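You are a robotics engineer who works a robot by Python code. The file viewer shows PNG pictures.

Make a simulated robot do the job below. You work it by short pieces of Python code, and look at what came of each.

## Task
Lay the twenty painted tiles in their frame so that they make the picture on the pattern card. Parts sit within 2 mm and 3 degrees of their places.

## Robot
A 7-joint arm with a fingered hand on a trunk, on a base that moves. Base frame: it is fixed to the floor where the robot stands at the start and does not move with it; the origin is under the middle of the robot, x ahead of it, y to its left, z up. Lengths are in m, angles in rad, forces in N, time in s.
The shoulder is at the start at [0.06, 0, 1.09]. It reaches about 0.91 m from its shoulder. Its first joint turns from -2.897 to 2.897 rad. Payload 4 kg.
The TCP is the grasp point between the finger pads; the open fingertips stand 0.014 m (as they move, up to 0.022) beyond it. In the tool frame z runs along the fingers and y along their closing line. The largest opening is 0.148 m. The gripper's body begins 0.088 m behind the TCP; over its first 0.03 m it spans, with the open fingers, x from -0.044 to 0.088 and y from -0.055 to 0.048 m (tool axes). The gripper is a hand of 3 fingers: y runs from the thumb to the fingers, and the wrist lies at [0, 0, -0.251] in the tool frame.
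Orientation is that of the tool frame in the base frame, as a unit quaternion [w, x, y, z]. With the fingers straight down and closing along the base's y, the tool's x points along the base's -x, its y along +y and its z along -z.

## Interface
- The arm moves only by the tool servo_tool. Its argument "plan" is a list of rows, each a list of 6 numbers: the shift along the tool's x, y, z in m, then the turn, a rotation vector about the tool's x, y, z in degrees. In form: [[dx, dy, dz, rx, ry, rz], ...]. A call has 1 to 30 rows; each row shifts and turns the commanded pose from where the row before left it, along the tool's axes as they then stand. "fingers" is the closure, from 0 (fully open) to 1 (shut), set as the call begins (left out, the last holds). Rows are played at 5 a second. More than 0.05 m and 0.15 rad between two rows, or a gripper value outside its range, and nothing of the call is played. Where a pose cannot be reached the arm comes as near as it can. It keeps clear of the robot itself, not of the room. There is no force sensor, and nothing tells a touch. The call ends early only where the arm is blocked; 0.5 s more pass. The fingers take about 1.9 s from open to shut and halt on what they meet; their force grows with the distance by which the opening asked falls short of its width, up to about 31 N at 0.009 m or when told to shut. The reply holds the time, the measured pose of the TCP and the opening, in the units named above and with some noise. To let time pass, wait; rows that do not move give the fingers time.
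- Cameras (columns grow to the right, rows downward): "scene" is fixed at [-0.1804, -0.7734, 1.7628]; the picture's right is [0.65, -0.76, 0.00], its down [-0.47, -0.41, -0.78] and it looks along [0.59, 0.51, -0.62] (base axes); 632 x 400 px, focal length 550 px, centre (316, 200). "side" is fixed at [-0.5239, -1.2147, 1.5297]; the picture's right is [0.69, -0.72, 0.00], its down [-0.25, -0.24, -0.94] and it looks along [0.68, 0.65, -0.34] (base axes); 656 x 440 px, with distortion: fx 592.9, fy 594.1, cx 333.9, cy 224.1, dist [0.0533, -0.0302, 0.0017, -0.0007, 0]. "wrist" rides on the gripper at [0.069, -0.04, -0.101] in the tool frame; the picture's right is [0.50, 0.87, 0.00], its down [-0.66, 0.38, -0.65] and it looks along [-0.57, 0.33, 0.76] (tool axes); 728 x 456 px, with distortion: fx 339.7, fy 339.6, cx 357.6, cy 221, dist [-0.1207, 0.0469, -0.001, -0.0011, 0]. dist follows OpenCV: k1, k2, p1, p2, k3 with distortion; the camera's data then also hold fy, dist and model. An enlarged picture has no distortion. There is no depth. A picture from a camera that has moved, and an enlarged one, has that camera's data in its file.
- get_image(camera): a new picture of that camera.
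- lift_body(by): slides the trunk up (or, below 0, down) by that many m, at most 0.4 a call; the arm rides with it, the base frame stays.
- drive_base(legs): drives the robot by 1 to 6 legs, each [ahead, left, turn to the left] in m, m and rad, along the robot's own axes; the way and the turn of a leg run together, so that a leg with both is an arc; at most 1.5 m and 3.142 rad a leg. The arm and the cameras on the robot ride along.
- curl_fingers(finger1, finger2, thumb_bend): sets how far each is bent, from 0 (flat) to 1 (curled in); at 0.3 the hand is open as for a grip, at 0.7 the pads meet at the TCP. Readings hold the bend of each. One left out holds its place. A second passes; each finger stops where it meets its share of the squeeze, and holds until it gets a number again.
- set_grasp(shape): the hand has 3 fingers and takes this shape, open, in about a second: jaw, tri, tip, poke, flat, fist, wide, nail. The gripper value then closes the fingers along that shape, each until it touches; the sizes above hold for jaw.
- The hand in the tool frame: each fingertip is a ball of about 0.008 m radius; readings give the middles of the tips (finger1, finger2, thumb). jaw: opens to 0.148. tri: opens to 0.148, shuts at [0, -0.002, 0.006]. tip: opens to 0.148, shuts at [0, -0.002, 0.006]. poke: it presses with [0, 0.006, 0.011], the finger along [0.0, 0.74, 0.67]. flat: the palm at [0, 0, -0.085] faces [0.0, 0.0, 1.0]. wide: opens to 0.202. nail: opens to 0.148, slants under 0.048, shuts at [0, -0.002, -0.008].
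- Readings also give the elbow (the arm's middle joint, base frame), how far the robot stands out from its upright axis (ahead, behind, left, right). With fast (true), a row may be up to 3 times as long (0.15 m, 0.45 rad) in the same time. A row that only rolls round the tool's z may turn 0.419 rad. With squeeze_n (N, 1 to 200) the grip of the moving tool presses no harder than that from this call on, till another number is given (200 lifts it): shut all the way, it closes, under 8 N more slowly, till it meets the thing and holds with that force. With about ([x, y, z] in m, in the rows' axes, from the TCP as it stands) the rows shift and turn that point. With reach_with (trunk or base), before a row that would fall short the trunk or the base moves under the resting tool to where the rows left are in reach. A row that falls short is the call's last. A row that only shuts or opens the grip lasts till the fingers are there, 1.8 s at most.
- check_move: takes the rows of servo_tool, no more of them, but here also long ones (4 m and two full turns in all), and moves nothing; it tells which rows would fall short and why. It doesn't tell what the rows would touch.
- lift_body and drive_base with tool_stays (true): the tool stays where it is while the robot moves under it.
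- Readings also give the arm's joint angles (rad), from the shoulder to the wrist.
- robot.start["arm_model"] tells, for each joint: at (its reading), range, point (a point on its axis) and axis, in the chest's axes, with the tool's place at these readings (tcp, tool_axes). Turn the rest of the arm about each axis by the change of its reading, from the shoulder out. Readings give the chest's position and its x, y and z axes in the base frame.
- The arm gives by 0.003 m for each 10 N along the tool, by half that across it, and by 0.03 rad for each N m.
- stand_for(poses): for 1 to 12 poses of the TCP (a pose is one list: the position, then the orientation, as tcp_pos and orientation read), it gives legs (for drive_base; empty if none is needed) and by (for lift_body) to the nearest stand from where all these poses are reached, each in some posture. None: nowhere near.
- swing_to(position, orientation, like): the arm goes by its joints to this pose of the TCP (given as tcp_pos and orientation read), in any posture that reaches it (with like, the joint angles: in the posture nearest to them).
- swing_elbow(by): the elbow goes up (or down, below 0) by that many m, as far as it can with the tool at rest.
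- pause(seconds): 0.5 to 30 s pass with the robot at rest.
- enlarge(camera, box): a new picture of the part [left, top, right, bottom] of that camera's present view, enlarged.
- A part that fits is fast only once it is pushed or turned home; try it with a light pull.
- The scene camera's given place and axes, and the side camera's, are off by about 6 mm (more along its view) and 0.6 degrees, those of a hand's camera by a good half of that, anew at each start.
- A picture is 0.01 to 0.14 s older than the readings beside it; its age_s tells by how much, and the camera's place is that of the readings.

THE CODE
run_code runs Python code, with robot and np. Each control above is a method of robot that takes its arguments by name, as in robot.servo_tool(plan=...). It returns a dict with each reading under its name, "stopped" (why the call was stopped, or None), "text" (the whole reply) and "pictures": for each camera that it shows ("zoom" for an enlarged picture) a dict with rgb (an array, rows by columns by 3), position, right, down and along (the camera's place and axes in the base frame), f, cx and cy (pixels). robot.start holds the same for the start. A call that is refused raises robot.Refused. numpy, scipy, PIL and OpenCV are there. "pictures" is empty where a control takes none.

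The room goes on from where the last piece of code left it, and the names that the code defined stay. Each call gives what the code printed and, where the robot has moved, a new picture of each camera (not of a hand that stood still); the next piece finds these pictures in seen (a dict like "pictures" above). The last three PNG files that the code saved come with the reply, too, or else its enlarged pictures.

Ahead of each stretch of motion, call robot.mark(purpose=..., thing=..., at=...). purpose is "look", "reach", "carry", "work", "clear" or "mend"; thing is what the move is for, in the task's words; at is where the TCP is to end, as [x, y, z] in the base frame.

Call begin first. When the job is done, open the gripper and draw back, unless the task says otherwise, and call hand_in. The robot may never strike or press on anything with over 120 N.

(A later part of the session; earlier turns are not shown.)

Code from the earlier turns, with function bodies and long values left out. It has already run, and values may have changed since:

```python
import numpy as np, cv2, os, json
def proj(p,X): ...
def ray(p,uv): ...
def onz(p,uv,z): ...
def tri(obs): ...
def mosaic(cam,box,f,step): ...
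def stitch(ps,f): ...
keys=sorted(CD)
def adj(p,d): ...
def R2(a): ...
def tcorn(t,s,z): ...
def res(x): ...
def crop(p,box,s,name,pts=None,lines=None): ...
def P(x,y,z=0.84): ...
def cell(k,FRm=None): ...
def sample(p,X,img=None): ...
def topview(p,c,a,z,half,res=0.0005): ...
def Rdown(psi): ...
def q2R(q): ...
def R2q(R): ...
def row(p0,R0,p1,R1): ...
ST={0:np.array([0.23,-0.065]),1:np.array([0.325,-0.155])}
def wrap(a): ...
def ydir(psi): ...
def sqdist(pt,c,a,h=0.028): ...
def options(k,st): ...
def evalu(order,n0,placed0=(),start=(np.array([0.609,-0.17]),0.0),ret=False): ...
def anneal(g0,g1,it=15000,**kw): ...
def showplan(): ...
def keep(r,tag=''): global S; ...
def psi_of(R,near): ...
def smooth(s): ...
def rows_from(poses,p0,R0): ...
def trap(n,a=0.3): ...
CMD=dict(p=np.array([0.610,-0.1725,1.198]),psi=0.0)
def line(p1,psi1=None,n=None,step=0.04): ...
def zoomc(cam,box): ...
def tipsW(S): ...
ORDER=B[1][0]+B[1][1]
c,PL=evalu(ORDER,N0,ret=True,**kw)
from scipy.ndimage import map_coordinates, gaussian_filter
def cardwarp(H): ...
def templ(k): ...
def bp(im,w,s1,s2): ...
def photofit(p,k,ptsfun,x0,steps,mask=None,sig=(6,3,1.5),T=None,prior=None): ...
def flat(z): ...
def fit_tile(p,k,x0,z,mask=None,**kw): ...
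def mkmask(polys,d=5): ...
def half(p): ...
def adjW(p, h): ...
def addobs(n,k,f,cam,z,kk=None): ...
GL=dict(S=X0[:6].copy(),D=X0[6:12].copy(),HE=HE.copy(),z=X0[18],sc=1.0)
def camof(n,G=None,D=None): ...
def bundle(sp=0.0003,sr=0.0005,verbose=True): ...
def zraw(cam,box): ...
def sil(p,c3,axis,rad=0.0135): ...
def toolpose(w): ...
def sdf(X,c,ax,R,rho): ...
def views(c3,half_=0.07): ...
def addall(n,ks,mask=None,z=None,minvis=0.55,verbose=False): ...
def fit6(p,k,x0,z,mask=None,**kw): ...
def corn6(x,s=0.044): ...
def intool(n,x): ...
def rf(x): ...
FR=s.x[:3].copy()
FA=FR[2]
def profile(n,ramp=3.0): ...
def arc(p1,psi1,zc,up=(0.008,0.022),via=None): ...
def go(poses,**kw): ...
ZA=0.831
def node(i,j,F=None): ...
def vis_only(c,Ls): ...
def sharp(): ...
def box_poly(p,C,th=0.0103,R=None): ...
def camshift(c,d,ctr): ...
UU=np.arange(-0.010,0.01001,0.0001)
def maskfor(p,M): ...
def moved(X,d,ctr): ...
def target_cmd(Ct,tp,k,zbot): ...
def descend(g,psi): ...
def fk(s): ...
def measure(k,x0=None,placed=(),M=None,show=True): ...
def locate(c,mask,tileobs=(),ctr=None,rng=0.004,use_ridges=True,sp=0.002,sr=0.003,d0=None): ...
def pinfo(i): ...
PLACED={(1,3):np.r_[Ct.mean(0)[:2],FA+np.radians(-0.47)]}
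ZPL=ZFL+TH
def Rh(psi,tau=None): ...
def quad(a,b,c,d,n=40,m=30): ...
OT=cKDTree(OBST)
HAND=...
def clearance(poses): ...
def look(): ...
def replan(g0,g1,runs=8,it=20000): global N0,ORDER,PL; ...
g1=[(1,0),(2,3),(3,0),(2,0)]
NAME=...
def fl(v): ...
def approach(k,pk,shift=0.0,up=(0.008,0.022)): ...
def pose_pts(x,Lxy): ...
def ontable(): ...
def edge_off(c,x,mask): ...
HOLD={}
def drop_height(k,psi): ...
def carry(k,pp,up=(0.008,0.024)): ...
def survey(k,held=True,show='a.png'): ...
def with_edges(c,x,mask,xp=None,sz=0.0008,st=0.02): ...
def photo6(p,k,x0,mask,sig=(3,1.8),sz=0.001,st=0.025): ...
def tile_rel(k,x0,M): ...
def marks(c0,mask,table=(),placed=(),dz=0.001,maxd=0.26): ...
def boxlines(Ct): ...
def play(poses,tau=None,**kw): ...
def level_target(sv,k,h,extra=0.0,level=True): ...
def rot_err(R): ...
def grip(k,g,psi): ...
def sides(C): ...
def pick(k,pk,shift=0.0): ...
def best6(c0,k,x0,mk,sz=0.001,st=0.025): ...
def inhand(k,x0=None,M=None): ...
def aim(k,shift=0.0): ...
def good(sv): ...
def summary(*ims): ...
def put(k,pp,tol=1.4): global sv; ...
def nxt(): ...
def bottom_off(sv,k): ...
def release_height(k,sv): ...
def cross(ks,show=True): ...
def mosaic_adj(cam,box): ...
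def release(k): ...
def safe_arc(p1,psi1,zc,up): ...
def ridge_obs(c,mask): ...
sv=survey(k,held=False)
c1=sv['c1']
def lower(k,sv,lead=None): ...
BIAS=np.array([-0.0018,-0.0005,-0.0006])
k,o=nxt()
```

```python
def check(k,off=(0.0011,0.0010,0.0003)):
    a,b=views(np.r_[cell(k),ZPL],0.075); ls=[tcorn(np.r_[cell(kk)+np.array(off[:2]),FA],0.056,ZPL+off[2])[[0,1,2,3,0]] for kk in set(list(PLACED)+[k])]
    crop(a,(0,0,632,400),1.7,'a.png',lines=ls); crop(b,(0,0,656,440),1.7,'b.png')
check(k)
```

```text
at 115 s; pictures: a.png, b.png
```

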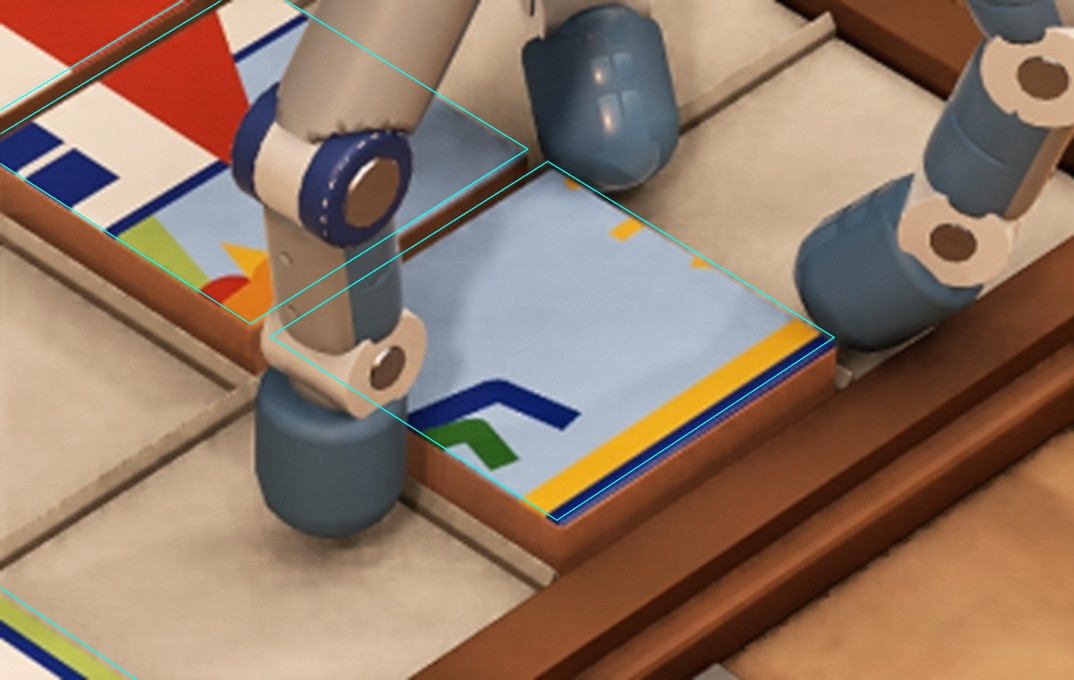

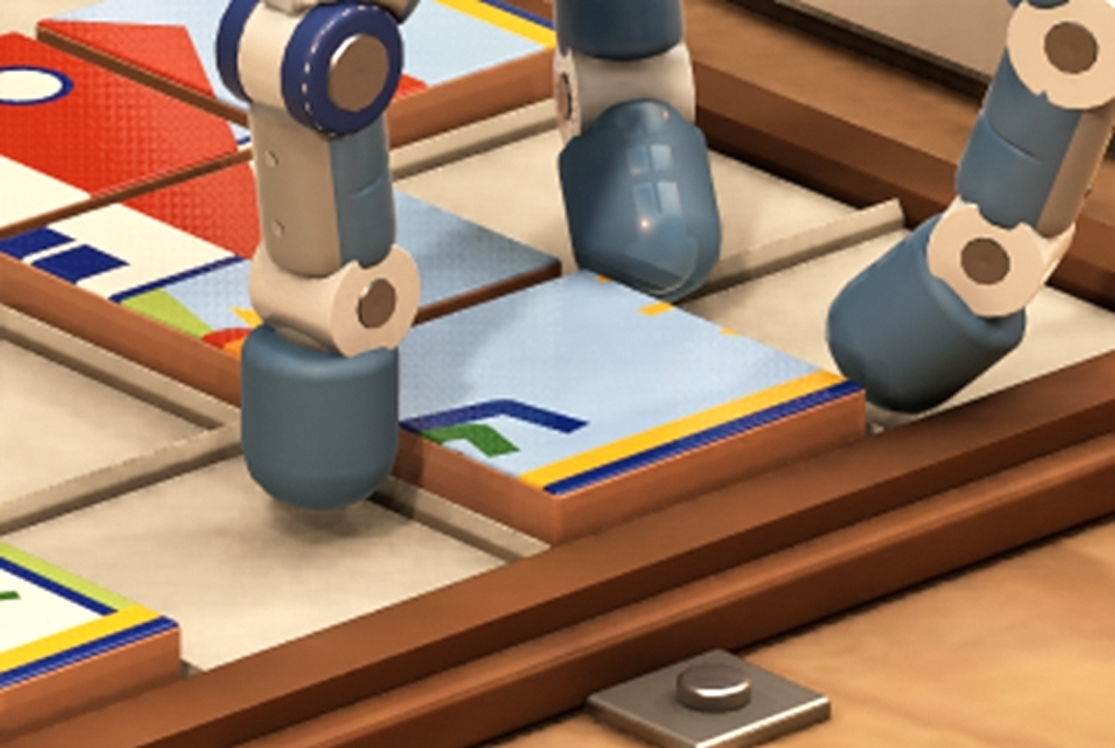

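```python
PLACED[k]=np.r_[cell(k)+R2(FA)@[-0.0004,-0.0004],FA-0.004]
k,o=nxt(); pick(k,o['pk']); put(k,o['pp'])
```

```text
next (2, 4) rooster body tile stand 0 [ -90.8128 -184.1254]
t 117.3 rows 10 q [0.038, 1.028, -0.632, 1.461, 0.719, 0.881, -0.888] trunk 0.01 card clearance 0.079
aim: fit 0.94 own z 0.7 all z 0.5 n 0 step [ -1.7   2.1 -23. ] turn 0.35 true-cmd [-0.1 -2.8 -1. ] rot err [-0.06  0.1  -0.16]
grip: tips [[19.5, 13.2, 7.2], [-19.0, 12.3, 7.3], [-0.5, -54.9, 6.4]] fit 0.94 tile in tool [  0.6 -21.4   6.8] z thumb side 5.8 finger side 7.8 tilt [0.  1.4]
t 123.1 rows 16 q [-0.73, 0.796, -0.888, 2.285, 1.159, 0.635, 0.579] trunk 0.01 card clearance 0.099
 off [-2.07  1.58] yaw -0.17 h [17.3 17.6 15.5 15.1] fit 0.85 intool [  0.5 -21.6   7.4] true-cmd [-3.7  1.  -2.1] | ridges 4 tiles 2 med 0.01 score 0.59 sd [0.2 0.2 0.4]
  z thumb side 5.9 finger side 8.8
 beside ['rim', 'ridge'] release at 4.2 mm
 off [ 0.42 -0.91] yaw -0.26 h [5.2 5.7 5.8 5.3] fit 0.87 intool [  0.5 -21.6   7.5] true-cmd [-3.4  0.4 -0.8] | ridges 5 tiles 2 med 0.01 score 0.58 sd [0.2 0.2 0.3]
 lead 0.3 worst corner 0.7 mm
release 125.4 [0.6, 0.6, 0.41] [[22.9, 13.2, 5.8], [-22.7, 14.4, 6.4], [-0.2, -65.4, 6.5]]
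 off [ 0.26 -0.5 ] yaw 0.28 h [ 0.8  0.5 -0.1  0.2] fit 0.86 intool [  0.3 -22.   12.5] true-cmd [-3.4  0.7 -0.9] | ridges 5 tiles 2 med 0.01 score 0.57 sd [0.2 0.2 0.3]
SEATED
at 125 s; pictures: scene, wrist, side, a.png
```

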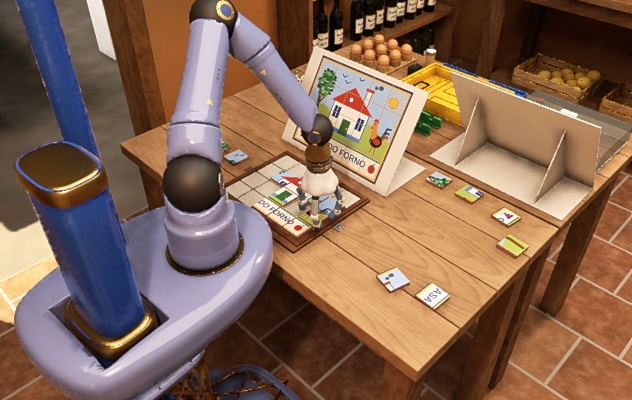

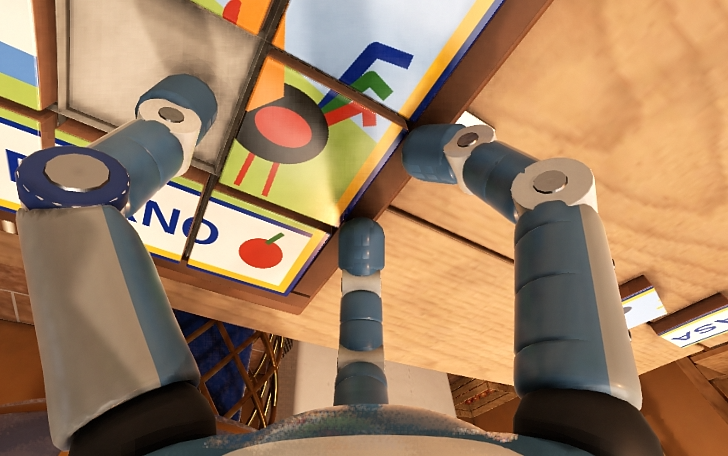

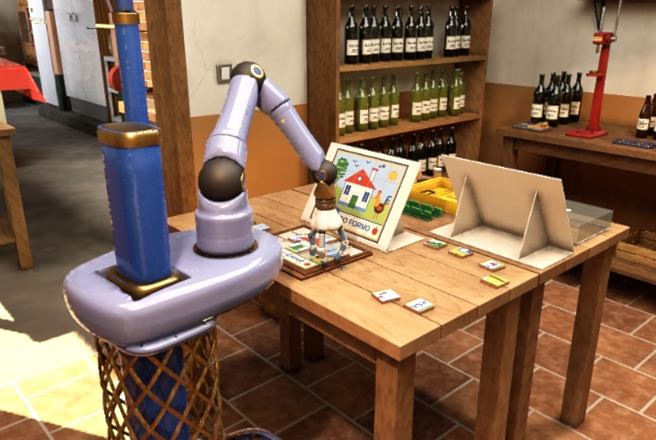

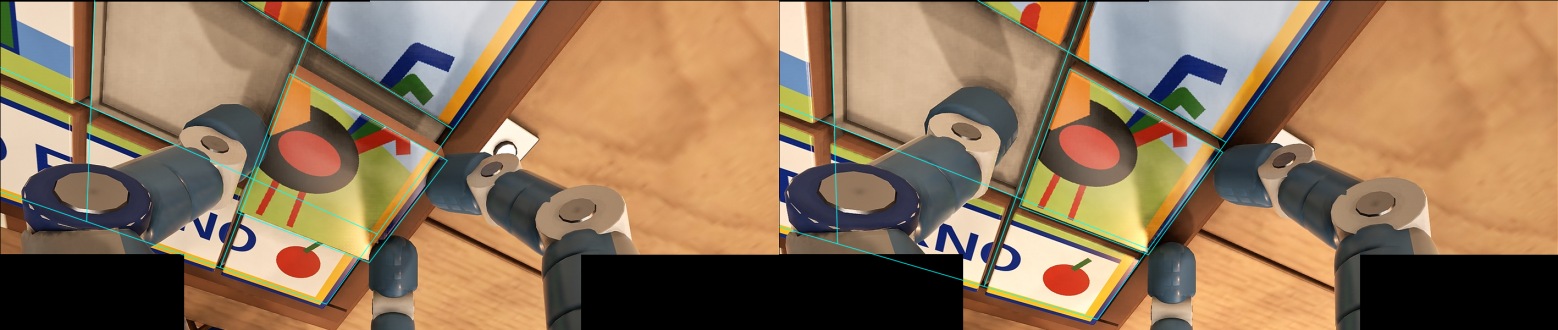

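```python
a=adj(zraw('scene',[170,300,500,400]),GL['S']); b=adj(zraw('side',[120,320,470,440]),GL['D'])
th=np.linspace(0,2*np.pi,60); bx,by,bh=S['robot x, y, heading']
crop(a,(0,0,632,400),2,'a.png'); crop(b,(0,0,656,440),2,'b.png'); print(S['stands out'],S['robot x, y, heading'])
pS=adj(half(robot.start['pictures']['scene']),GL['S']); pD=adj(half(robot.start['pictures']['side']),GL['D'])
print('table corner',onz(pS,[(415,377)],0.8178),onz(pD,[(400,349)],0.8178))
def PP(xy,psi,z=0.86): return [float(xy[0]),float(xy[1]),z]+R2q(Rh(psi))
rem=[(kk,oo) for kk,oo in zip(ORDER,PL) if kk not in PLACED]
far=[(kk,oo) for kk,oo in rem if kk in g1]
print(robot.stand_for(poses=[PP(oo['a'],oo['pk']) for kk,oo in far]+[PP(oo['b'],oo['pp']) for kk,oo in far])['text'])
print(robot.stand_for(poses=[PP(oo['a'],oo['pk']) for kk,oo in far])['text'])
for yy in (-0.45,-0.5,-0.55,-0.6): print(yy,robot.stand_for(poses=[PP([0.93,yy],-1.6),PP([0.68,0.0],-1.6)])['text'].replace('\n',' '))
```

```text
[0.498, 0.352, 0.318, 0.309] [0.2279, -0.0662, -0.004]
table corner [[ 0.4122 -0.5141  0.8178]] [[ 0.4175 -0.5192  0.8178]]
legs: [[0.15, -0.075, 0.0]]
by: 0.0
legs: [[0.3, 0.0, 0.0]]
by: 0.0
-0.45 legs: [[0.15, -0.075, 0.0]] by: 0.0
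-0.5 legs: [[0.15, -0.075, 0.0]] by: 0.0
-0.55 legs: [[0.15, -0.075, 0.0], [0.0, 0.0, -0.524]] by: 0.0
-0.6 legs: None by: None
at 125 s; pictures: scene, wrist, side, a.png, b.png
```

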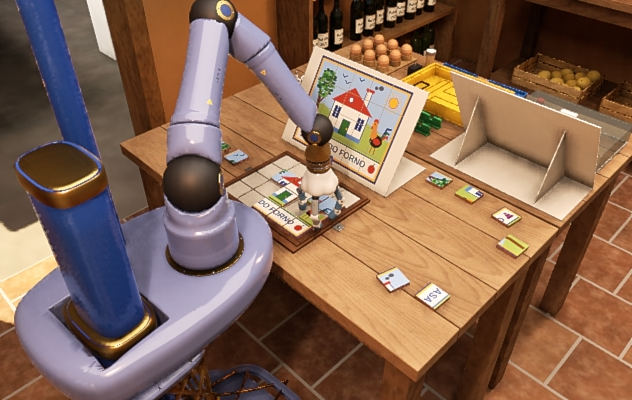

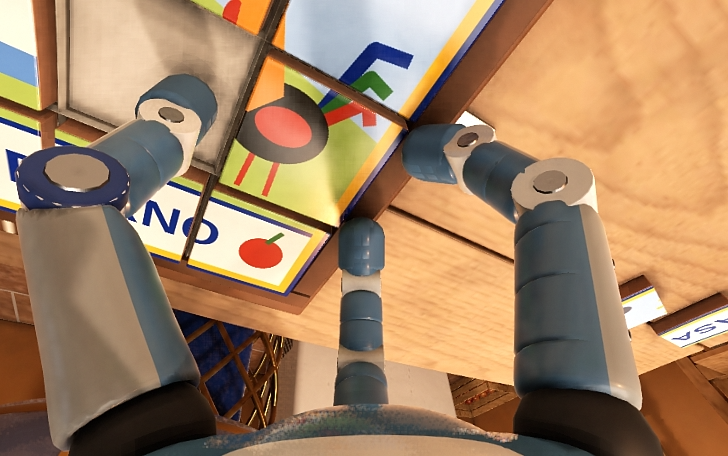

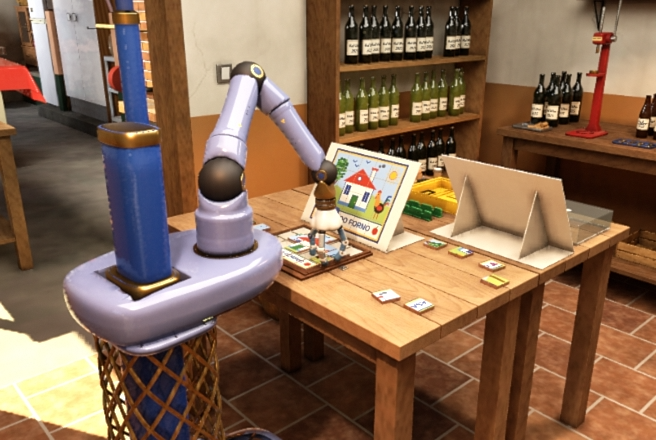

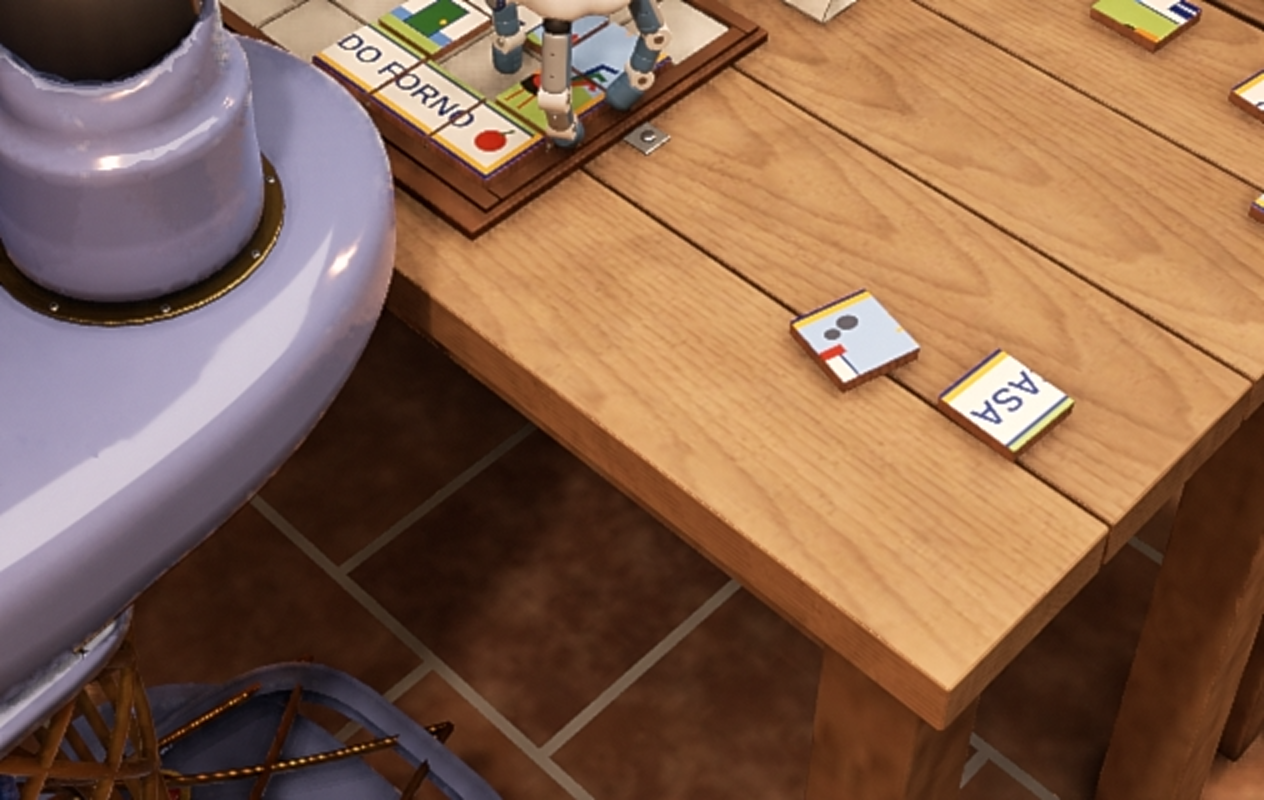

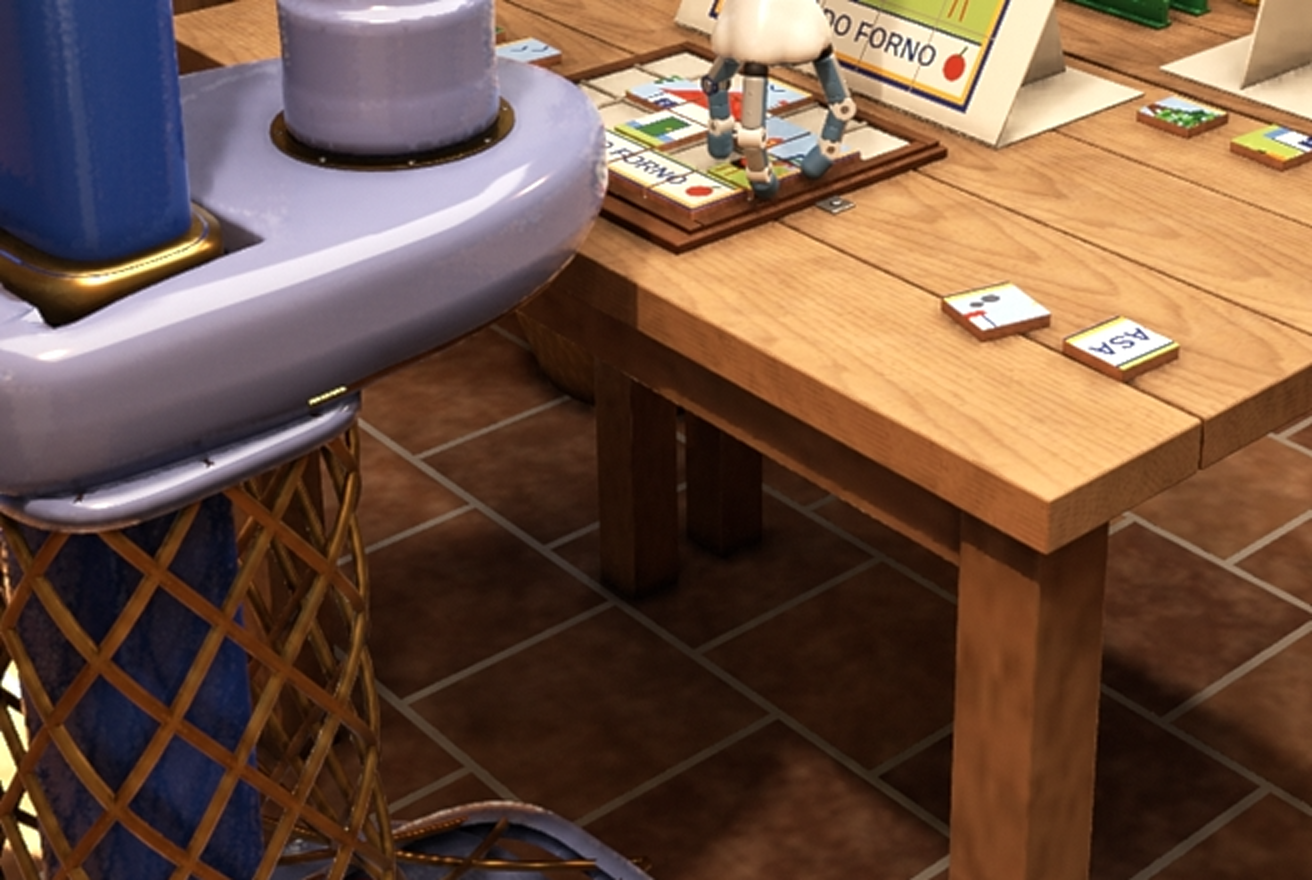

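```python
ST[1]=np.array([0.345,-0.138])
OP={(kk,s):options(kk,s) for kk in keys for s in (0,1)}
g0=[kk for kk in keys if kk not in g1 and kk not in PLACED]
replan(g0,g1,runs=6,it=12000)
for kk in ontable(): print(kk,[[ (int(np.degrees(o['pk'])),int(np.degrees(o['pp'])),round(float(o['pen']),1)) for o in OP[kk,s]] for s in (0,1)])
```

```text
21.59 [[], [(1, 0), (0, 4), (3, 0), (0, 0), (0, 1), (2, 0), (2, 3), (0, 3), (3, 1), (2, 1)]]
21.59 [[], [(1, 0), (0, 4), (3, 0), (0, 0), (0, 1), (2, 0), (2, 3), (0, 3), (3, 1), (2, 1)]]
21.59 [[], [(1, 0), (0, 4), (3, 0), (0, 0), (0, 1), (2, 0), (2, 3), (0, 3), (3, 1), (2, 1)]]
21.59 [[], [(1, 0), (0, 4), (3, 0), (0, 0), (0, 1), (2, 0), (2, 3), (0, 3), (3, 1), (2, 1)]]
0 st 1 (1, 0) -184 -94 0  {}
1 st 1 (0, 4) -84 -4 0  {}
2 st 1 (3, 0) -11 85 0.6  {}
3 st 1 (0, 0) 88 -4 0  {}
4 st 1 (0, 1) -7 -94 0 drop {}
5 st 1 (2, 0) -98 -184 0.3  {}
6 st 1 (2, 3) -187 -94 0.6 drop {}
7 st 1 (0, 3) -109 -184 0.2 drop {}
8 st 1 (3, 1) -186 -94 0  {}
9 st 1 (2, 1) -101 85 0 drop {}
(0, 0) [[(88, -4, 0.0), (-1, -94, 0.5), (-91, -184, 0.4)], [(88, -4, 0.0), (-1, -94, 0.4), (-91, -184, 0.1)]]
(0, 1) [[(82, -4, 0.0), (-7, -94, 0.0), (-97, -184, 0.0)], [(82, -4, 0.0), (-7, -94, 0.0), (-97, -184, 0.0)]]
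(0, 3) [[(-19, -94, 0.0), (-109, -184, 0.0)], [(-109, -184, 0.2)]]
(0, 4) [[(-84, -4, 0.0), (-174, -94, 0.1)], [(-84, -4, 0.0), (-174, -94, 0.4)]]
(1, 0) [[], [(-184, -94, 0.0)]]
(2, 0) [[], [(-8, -94, 0.0), (-98, -184, 0.3)]]
(2, 1) [[(-101, 85, 0.2), (78, -94, 0.0), (-11, -184, 0.0)], [(-101, 85, 0.0), (78, -94, 0.0), (-11, -184, 0.1)]]
(2, 3) [[], [(-97, -4, 4.4), (-187, -94, 0.6)]]
(3, 0) [[], [(-11, 85, 0.6)]]
(3, 1) [[(-6, 85, 0.1), (-96, -4, 0.0), (-186, -94, 0.0), (-276, -184, 0.1)], [(-6, 85, 0.1), (-96, -4, 0.0), (-186, -94, 0.0), (-276, -184, 0.5)]]
at 125 s; pictures: none, as the robot has not moved
```

```python
dxy=np.array([0.117,-0.072]); p0=CMD['p'].copy(); z1=0.885
print(clearance([(np.r_[p0[:2]+dxy*s,z1],CMD['psi']) for s in np.linspace(0,1.1,8)]))
robot.mark(purpose='clear',thing=NAME[(2,4)],at=fl([p0[0],p0[1],z1]))
play([(np.r_[p0[:2],z],CMD['psi']) for z in (p0[2]+0.008,p0[2]+0.024,z1)])
robot.mark(purpose='reach',thing=NAME[(1,0)],at=fl([0.993,-0.239,0.836]))
b0=np.array(S['robot x, y, heading']); ch0=np.array(S['chest position']); tcp0=np.array(S['tcp_pos'])
r=keep(robot.drive_base(legs=[[float(dxy[0]),float(dxy[1]),0.0]]),'drive'); print(r['text'])
print(np.array(S['robot x, y, heading'])-b0,np.array(S['chest position'])-ch0,np.array(S['tcp_pos'])-tcp0)
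```

```text
0.06158681427565966
time_s: 128.0
tcp_pos: [0.7443, -0.1572, 0.8862]
orientation: [0.007, 0.999, -0.035, 0.002]
width: 0.067
shape: fingers
bend: [0.6, 0.6, 0.41]
fingertips: [[0.0229, 0.0132, 0.0058], [-0.0236, 0.0129, 0.0058], [-0.0002, -0.0654, 0.0065]]
joint angles: [-0.78, 0.759, -0.965, 2.285, 1.087, 0.677, 0.634]
elbow: [0.6049, 0.0125, 1.376]
trunk travel left (down, up): [-0.58, 0.01]
robot x, y, heading: [0.345, -0.1344, -0.001]
stands out: [0.497, 0.353, 0.323, 0.322]
chest position: [0.3441, -0.1358, 1.1448]
chest axes: [[1.0, -0.004, 0.0006], [0.004, 1.0, -0.0005], [-0.0006, 0.0005, 1.0]]
[ 0.1171 -0.0682  0.003 ] [ 0.1152 -0.0715  0.0011] [ 0.1164 -0.0728  0.0018]
at 128 s; pictures: scene, wrist, side
```

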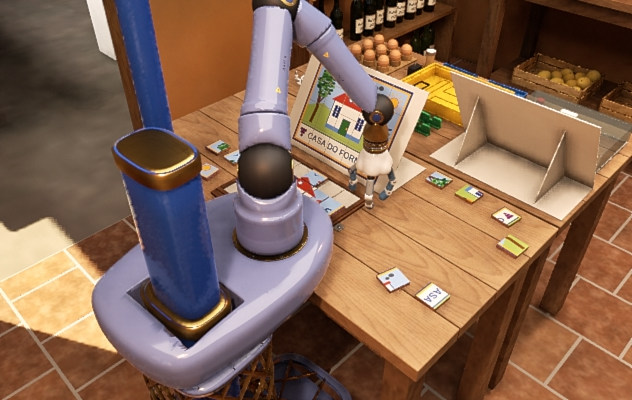

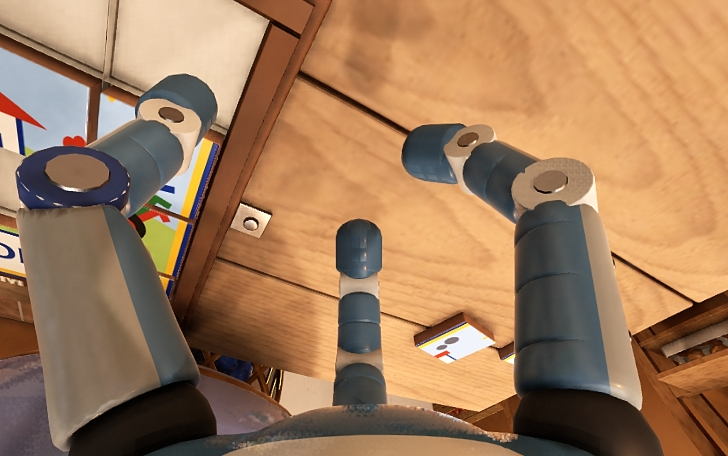

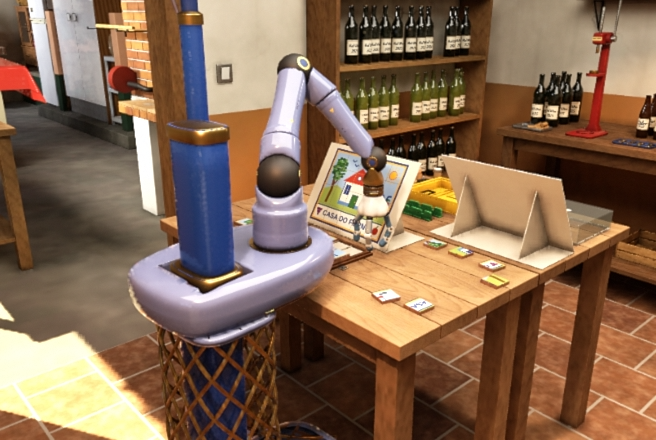

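```python
CMD['p']=CMD['p']+[0.1162,-0.0722,0]; CMD['psi']+=0.0015
def good(sv): return sv['fit']>0.72 and sv['info'].get('sd',np.ones(6))[:2].max()<0.0006 and np.linalg.norm(sv['tp']-CMD['p']-BIAS)<0.0045
k,o=nxt(); approach(k,o['pk'],up=()); print(S['elbow']); g,psi=aim(k)
a,b=views(np.array([0.98,-0.2,1.0]),0.3); crop(a,(0,0,632,400),1.6,'b.png'); crop(b,(0,0,656,440),1.6,'c.png')
el=np.array(S['elbow']); wr=g+[0,0,0.251]; print('forearm axis to card',OT.query(np.linspace(el-[0,0,0.012],wr,30))[0].min(),clearance([(g,psi)]))
```

```text
next (1, 0) tile with the branches stand 1 [-184.0774  -94.1254]
 bow [ 0.   -0.06]
t 130.2 rows 9 q [-0.264, 1.276, -0.918, 1.122, 0.963, 1.154, 1.019] trunk 0.01 card clearance 0.027
[0.729, -0.0814, 1.2218]
aim: fit 0.93 own z 1.8 all z 1.5 n 0 step [  0.8   2.4 -23.1] turn 0.71 true-cmd [-2.8 -2.9 -0.9] rot err [-0.15 -0.08 -0.54]
forearm axis to card 0.06800811665536907 0.0223363736507425
at 130 s; pictures: scene, wrist, side, a.png, b.png, c.png
```

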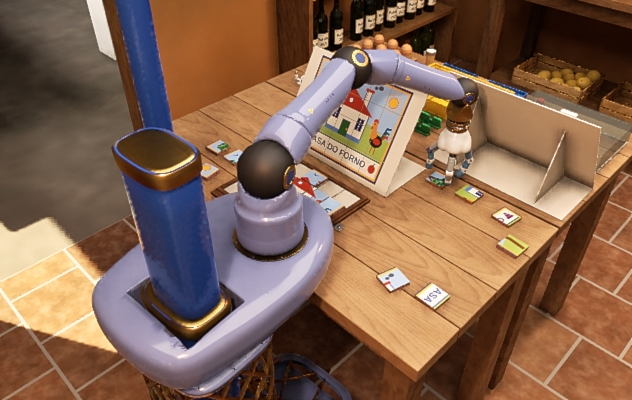

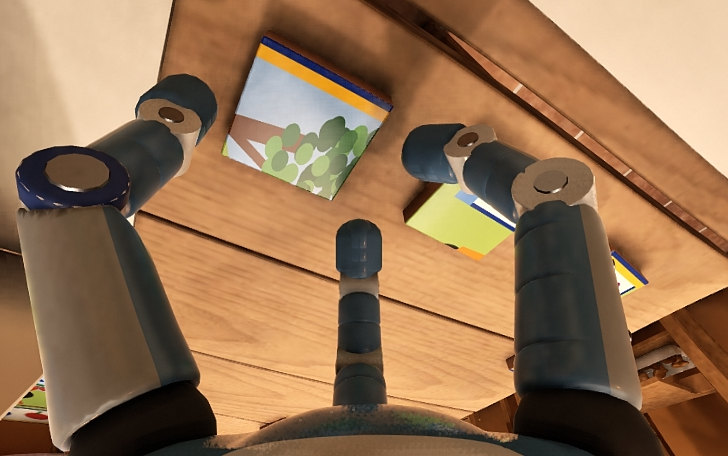

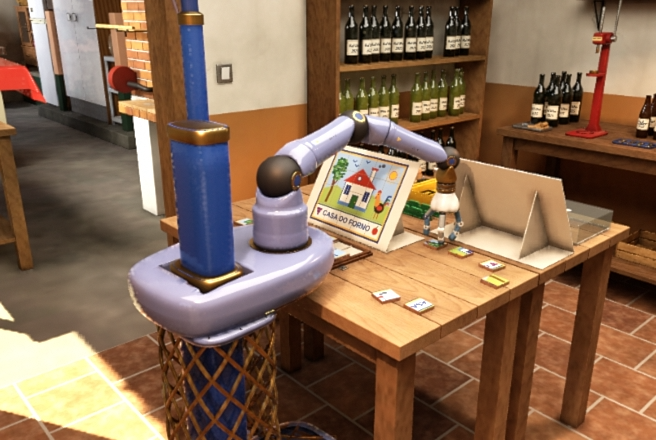

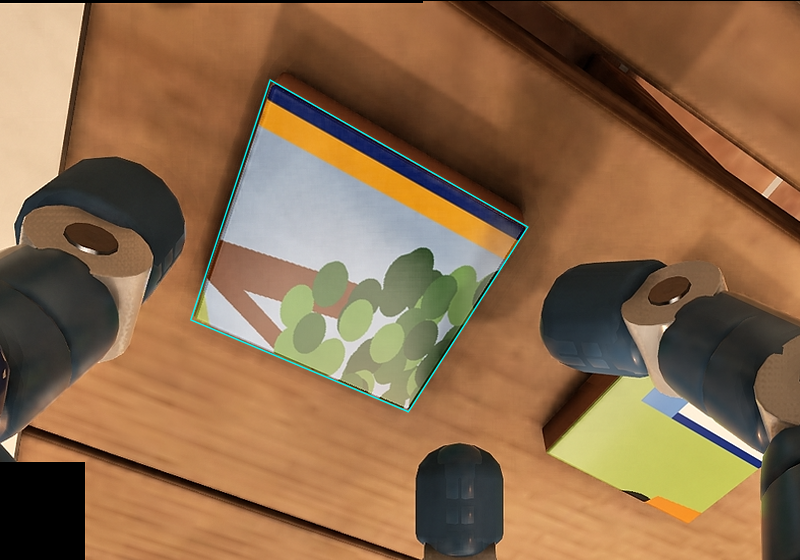

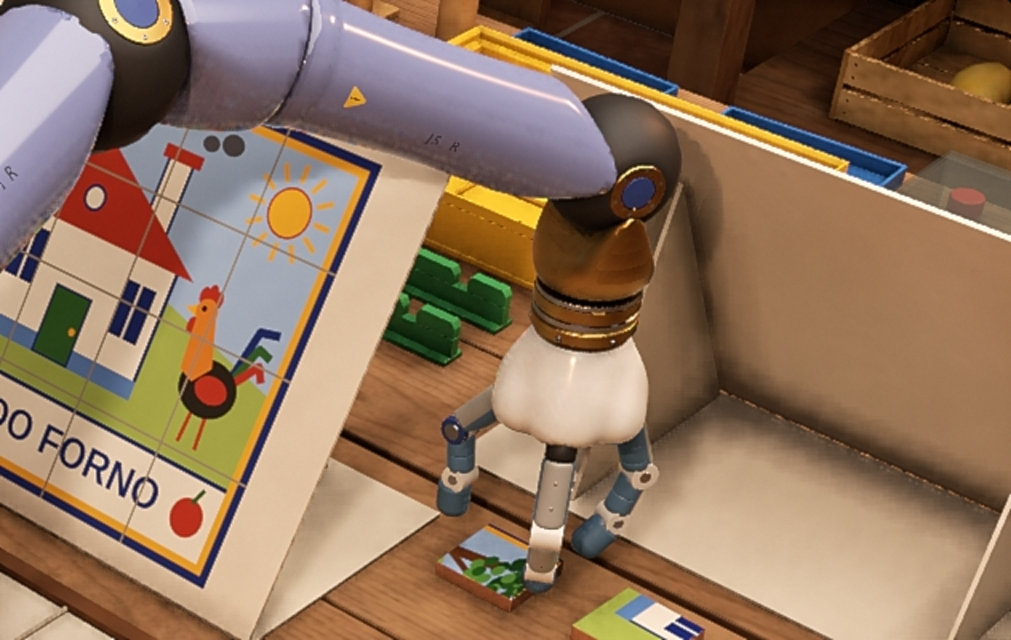

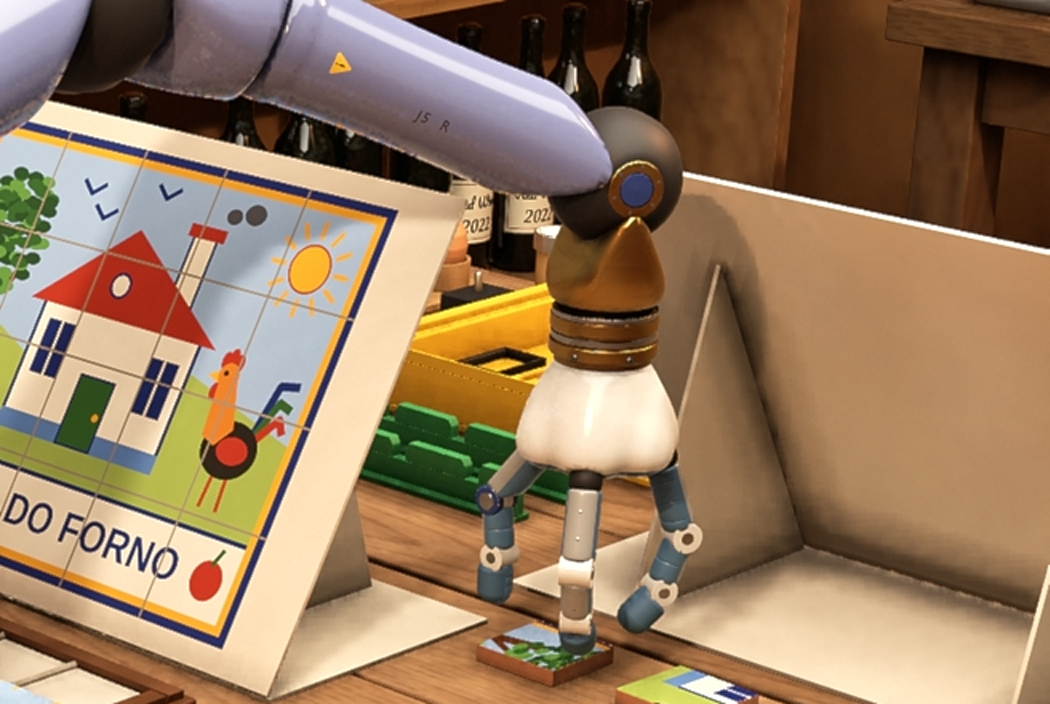

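```python
grip(k,g,psi); put(k,o['pp'])
```

```text
grip: tips [[18.9, 12.3, 6.9], [-19.1, 11.0, 6.0], [-0.5, -54.5, 5.7]] fit 0.91 tile in tool [  0.1 -22.3   7.4] z thumb side 6.2 finger side 8.6 tilt [ 1.7 -0. ]
Traceback (most recent call last):
  File "code71", line 1, in <module>
    grip(k,g,psi); put(k,o['pp'])
                   ~~~^^^^^^^^^^^
  File "code55", line 24, in put
    carry(k,pp); sv=survey(k); print(' ',sides(sv['C'])); im1=sv['im']; assert good(sv) and np.abs(sv['off']).max()<4
    ~~~~~^^^^^^
  File "code45", line 13, in carry
    go(safe_arc(g,psi,0.882,up))
       ~~~~~~~~^^^^^^^^^^^^^^^^
  File "code61", line 10, in safe_arc
    raise RuntimeError('no clear way')
RuntimeError: no clear way
at 132 s; pictures: scene, wrist, side, b.png
```

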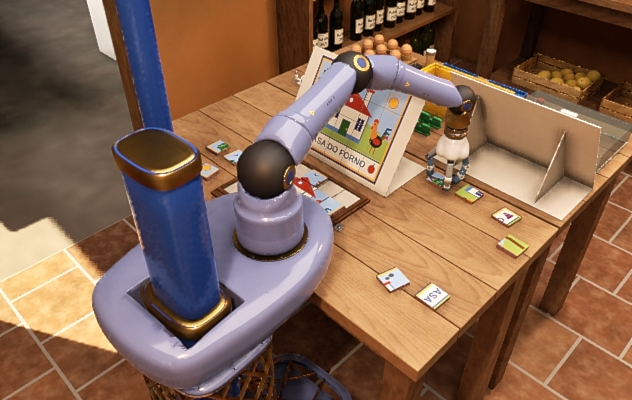

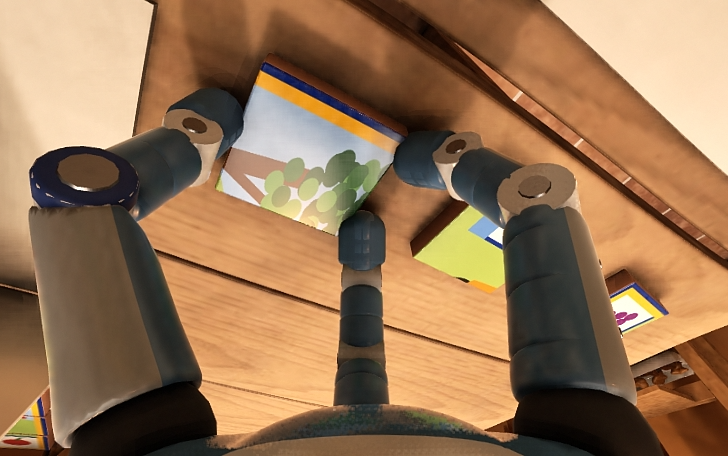

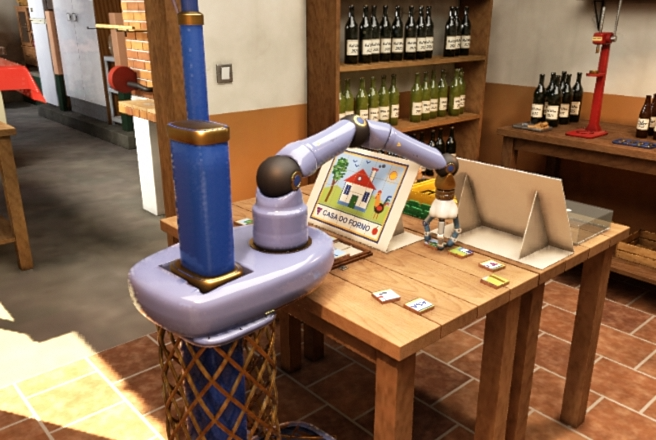

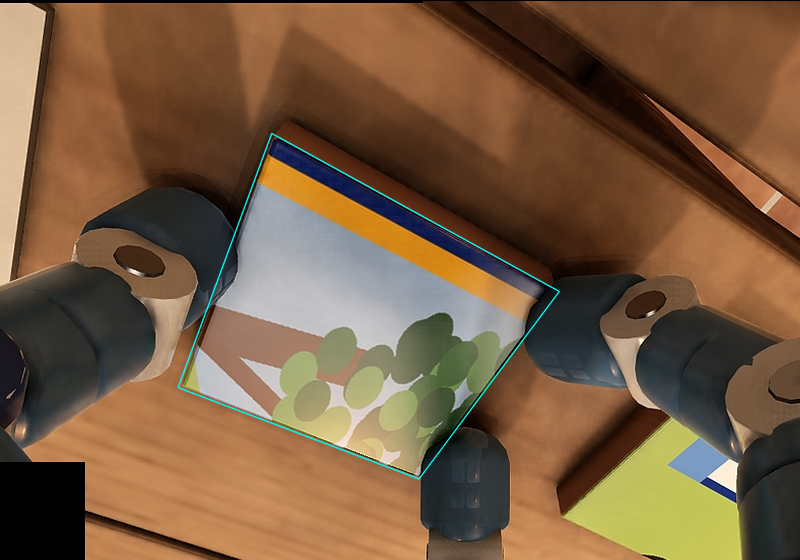

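```python
def dense(ps):
    out=[ps[0]]
    for (p,a),(q,b) in zip(ps[:-1],ps[1:]): out+=[((p+q)/2,(a+b)/2),(q,b)]
    return out
def safe_arc(p1,psi1,zc,up):
    p0=CMD['p']; mid=(p0[:2]+np.array(p1[:2]))/2; sh=np.array(S['chest position'][:2])+[0.06,0]; pc=sh-[0.015,0]
    G=np.arange(-0.225,0.226,0.015); offs=sorted([(a,b) for a in G for b in G],key=lambda v:np.hypot(*v))
    for v in offs:
        ps=arc(p1,psi1,zc,up,via=mid+v); rs=[np.linalg.norm(p[:2]-sh) for p,a in ps]; lim=min(0.30,rs[0],rs[-1])-0.004
        if not(min(rs)>lim and max(rs)<max(0.63,rs[0],rs[-1])+0.002): continue
        need=np.minimum(0.04,np.minimum(clearance([ps[0]])-0.002+0.25*np.array([np.linalg.norm(p[:2]-p0[:2]) for p,a in dense(ps)]),clearance([ps[-1]])-0.002+0.25*np.array([np.linalg.norm(p[:2]-ps[-1][0][:2]) for p,a in dense(ps)])))
        if all(clearance([q])>nd for q,nd in zip(dense(ps),need)):
            plat=min(np.linalg.norm((p+Rh(a)@h[:3])[:2]-pc)-0.18-h[3] for p,a in ps for h in HAND[[0,1,7,11]])
            if plat<0.012: continue
            if np.hypot(*v)>0.001: print(' bow',np.round(v,3))
            return ps
    raise RuntimeError('no clear way')
g_=np.r_[cell(k),ZPL+0.0185]-Rh(o['pp'])@HOLD['c']; ps=safe_arc(g_,o['pp'],0.882,(0.008,0.024))
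for p,a in ps: print(p.round(3),round(np.degrees(a)),round(clearance([(p,a)]),3))
```

```text
bow [-0.075 -0.195]
[ 0.996 -0.235  0.845] -183 0.023
[ 0.996 -0.235  0.861] -183 0.027
[ 0.986 -0.241  0.871] -182 0.036
[ 0.96  -0.256  0.879] -178 0.051
[ 0.921 -0.272  0.882] -172 0.046
[ 0.878 -0.279  0.882] -166 0.05
[ 0.836 -0.271  0.882] -160 0.045
[ 0.801 -0.245  0.882] -154 0.054
[ 0.777 -0.21   0.882] -148 0.068
[ 0.76  -0.17   0.882] -142 0.056
[ 0.748 -0.128  0.882] -136 0.066
[ 0.739 -0.085  0.882] -130 0.078
[ 0.734 -0.042  0.882] -124 0.088
[0.73  0.001 0.882] -118 0.096
[0.727 0.044 0.882] -112 0.102
[0.726 0.088 0.879] -106 0.106
[0.726 0.13  0.873] -100 0.108
[0.727 0.161 0.867] -96 0.108
[0.727 0.172 0.864] -94 0.109
at 132 s; pictures: none, as the robot has not moved
```

```python
put(k,o['pp'])
```

```text
bow [-0.075 -0.195]
t 136.9 rows 19 q [-1.26, 0.833, -0.634, 1.887, 0.761, 0.665, 0.237] trunk 0.01 card clearance 0.023
 off [ 4.6  -0.06] yaw -0.42 h [16.9 10.3 10.8 17.4] fit 0.86 intool [  0.4 -21.2  10.6] true-cmd [ 1.6 -1.3 -2. ] | ridges 15 tiles 4 med 0.02 score 0.62 sd [0.2 0.2 0.2]
  z thumb side 6.8 finger side 14.3
Traceback (most recent call last):
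  File "code73", line 1, in <module>
    put(k,o['pp'])
    ~~~^^^^^^^^^^^
  File "code55", line 24, in put
    carry(k,pp); sv=survey(k); print(' ',sides(sv['C'])); im1=sv['im']; assert good(sv) and np.abs(sv['off']).max()<4
                                                                               ^^^^^^^^^^^^^^^^^^^^^^^^^^^^^^^^^^^^^^
AssertionError
at 137 s; pictures: scene, wrist, side, a.png
```

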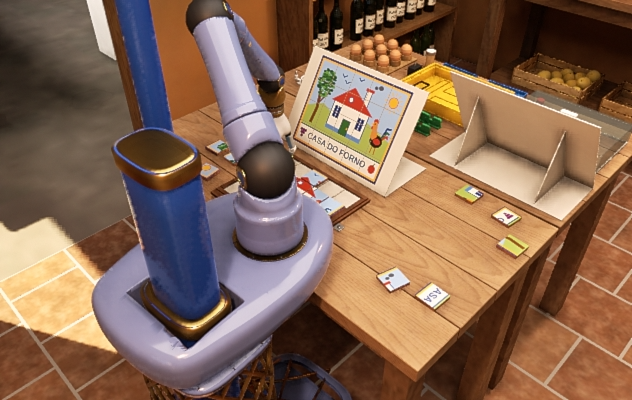

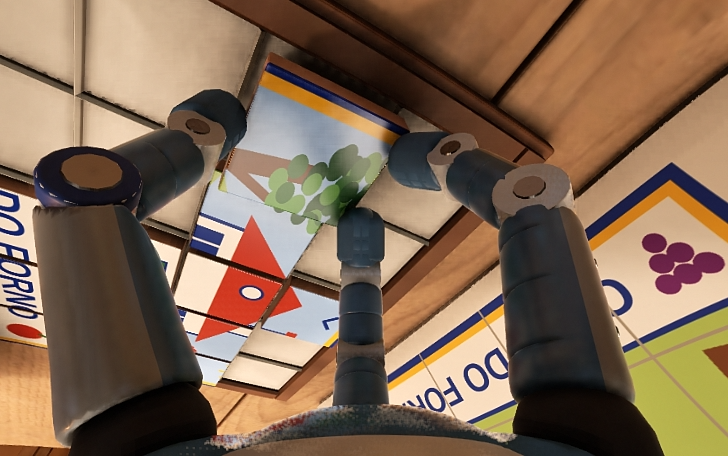

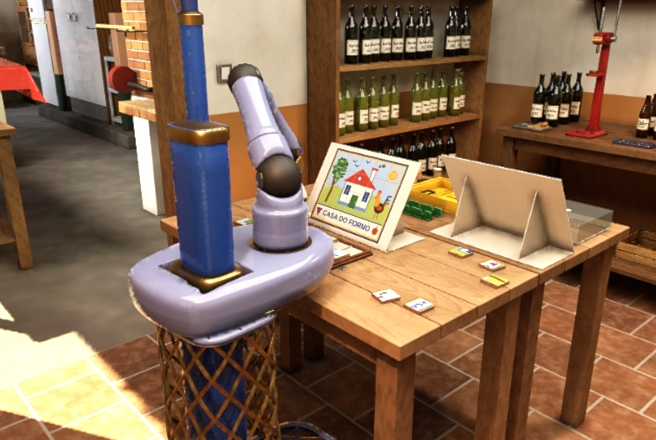

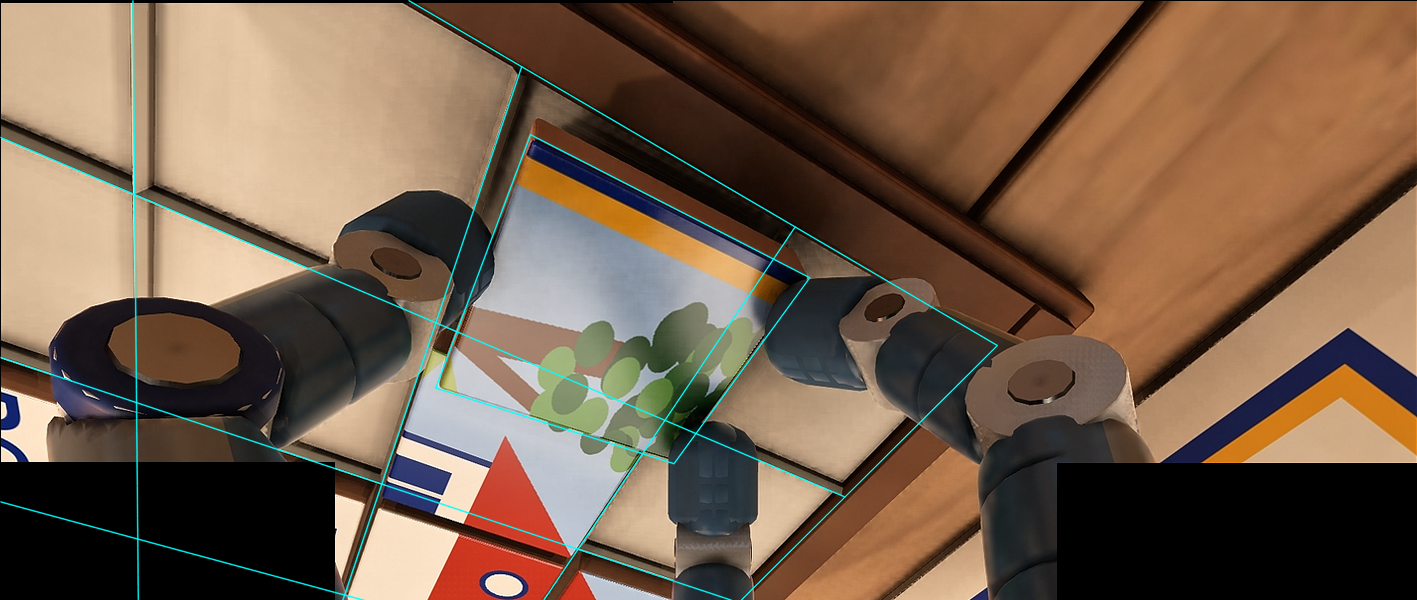

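```python
BIAS=np.array([0.0008,-0.0013,-0.0014])
def finish(k,tol=1.4):
    global sv
    im1=sv['im']; sv,h=lower(k,sv)
    if not(good(sv) and bottom_off(sv,k)<tol): print('HOLDING, not released'); return False
    sv,ok=release(k); summary(im1,sv['im']); return ok
def put(k,pp,tol=1.4):
    global sv
    carry(k,pp); sv=survey(k); print(' ',sides(sv['C'])); assert good(sv) and np.abs(sv['off']).max()<5
    return finish(k,tol)
finish(k)
```

```text
beside ['ridge', 'ridge'] release at 1.1 mm
 off [ 0.57 -0.5 ] yaw -0.28 h [1.1 0.5 0.6 1.2] fit 0.85 intool [  0.3 -21.4  10.4] true-cmd [ 2.1 -1.9 -2.5] | ridges 14 tiles 3 med 0.04 score 0.62 sd [0.2 0.2 0.1]
 lead 0.2 worst corner 0.7 mm
release 138.8 [0.6, 0.6, 0.42] [[23.1, 12.4, 6.2], [-22.7, 13.3, 5.3], [0.3, -65.0, 6.5]]
 off [ 0.35 -0.5 ] yaw -0.08 h [0.7 0.4 0.5 0.8] fit 0.91 intool [  0.5 -22.1  10.8] true-cmd [ 2.6 -2.1 -2.3] | ridges 14 tiles 3 med 0.01 score 0.63 sd [0.2 0.2 0.1]
SEATED
at 139 s; pictures: scene, wrist, side, a.png
```

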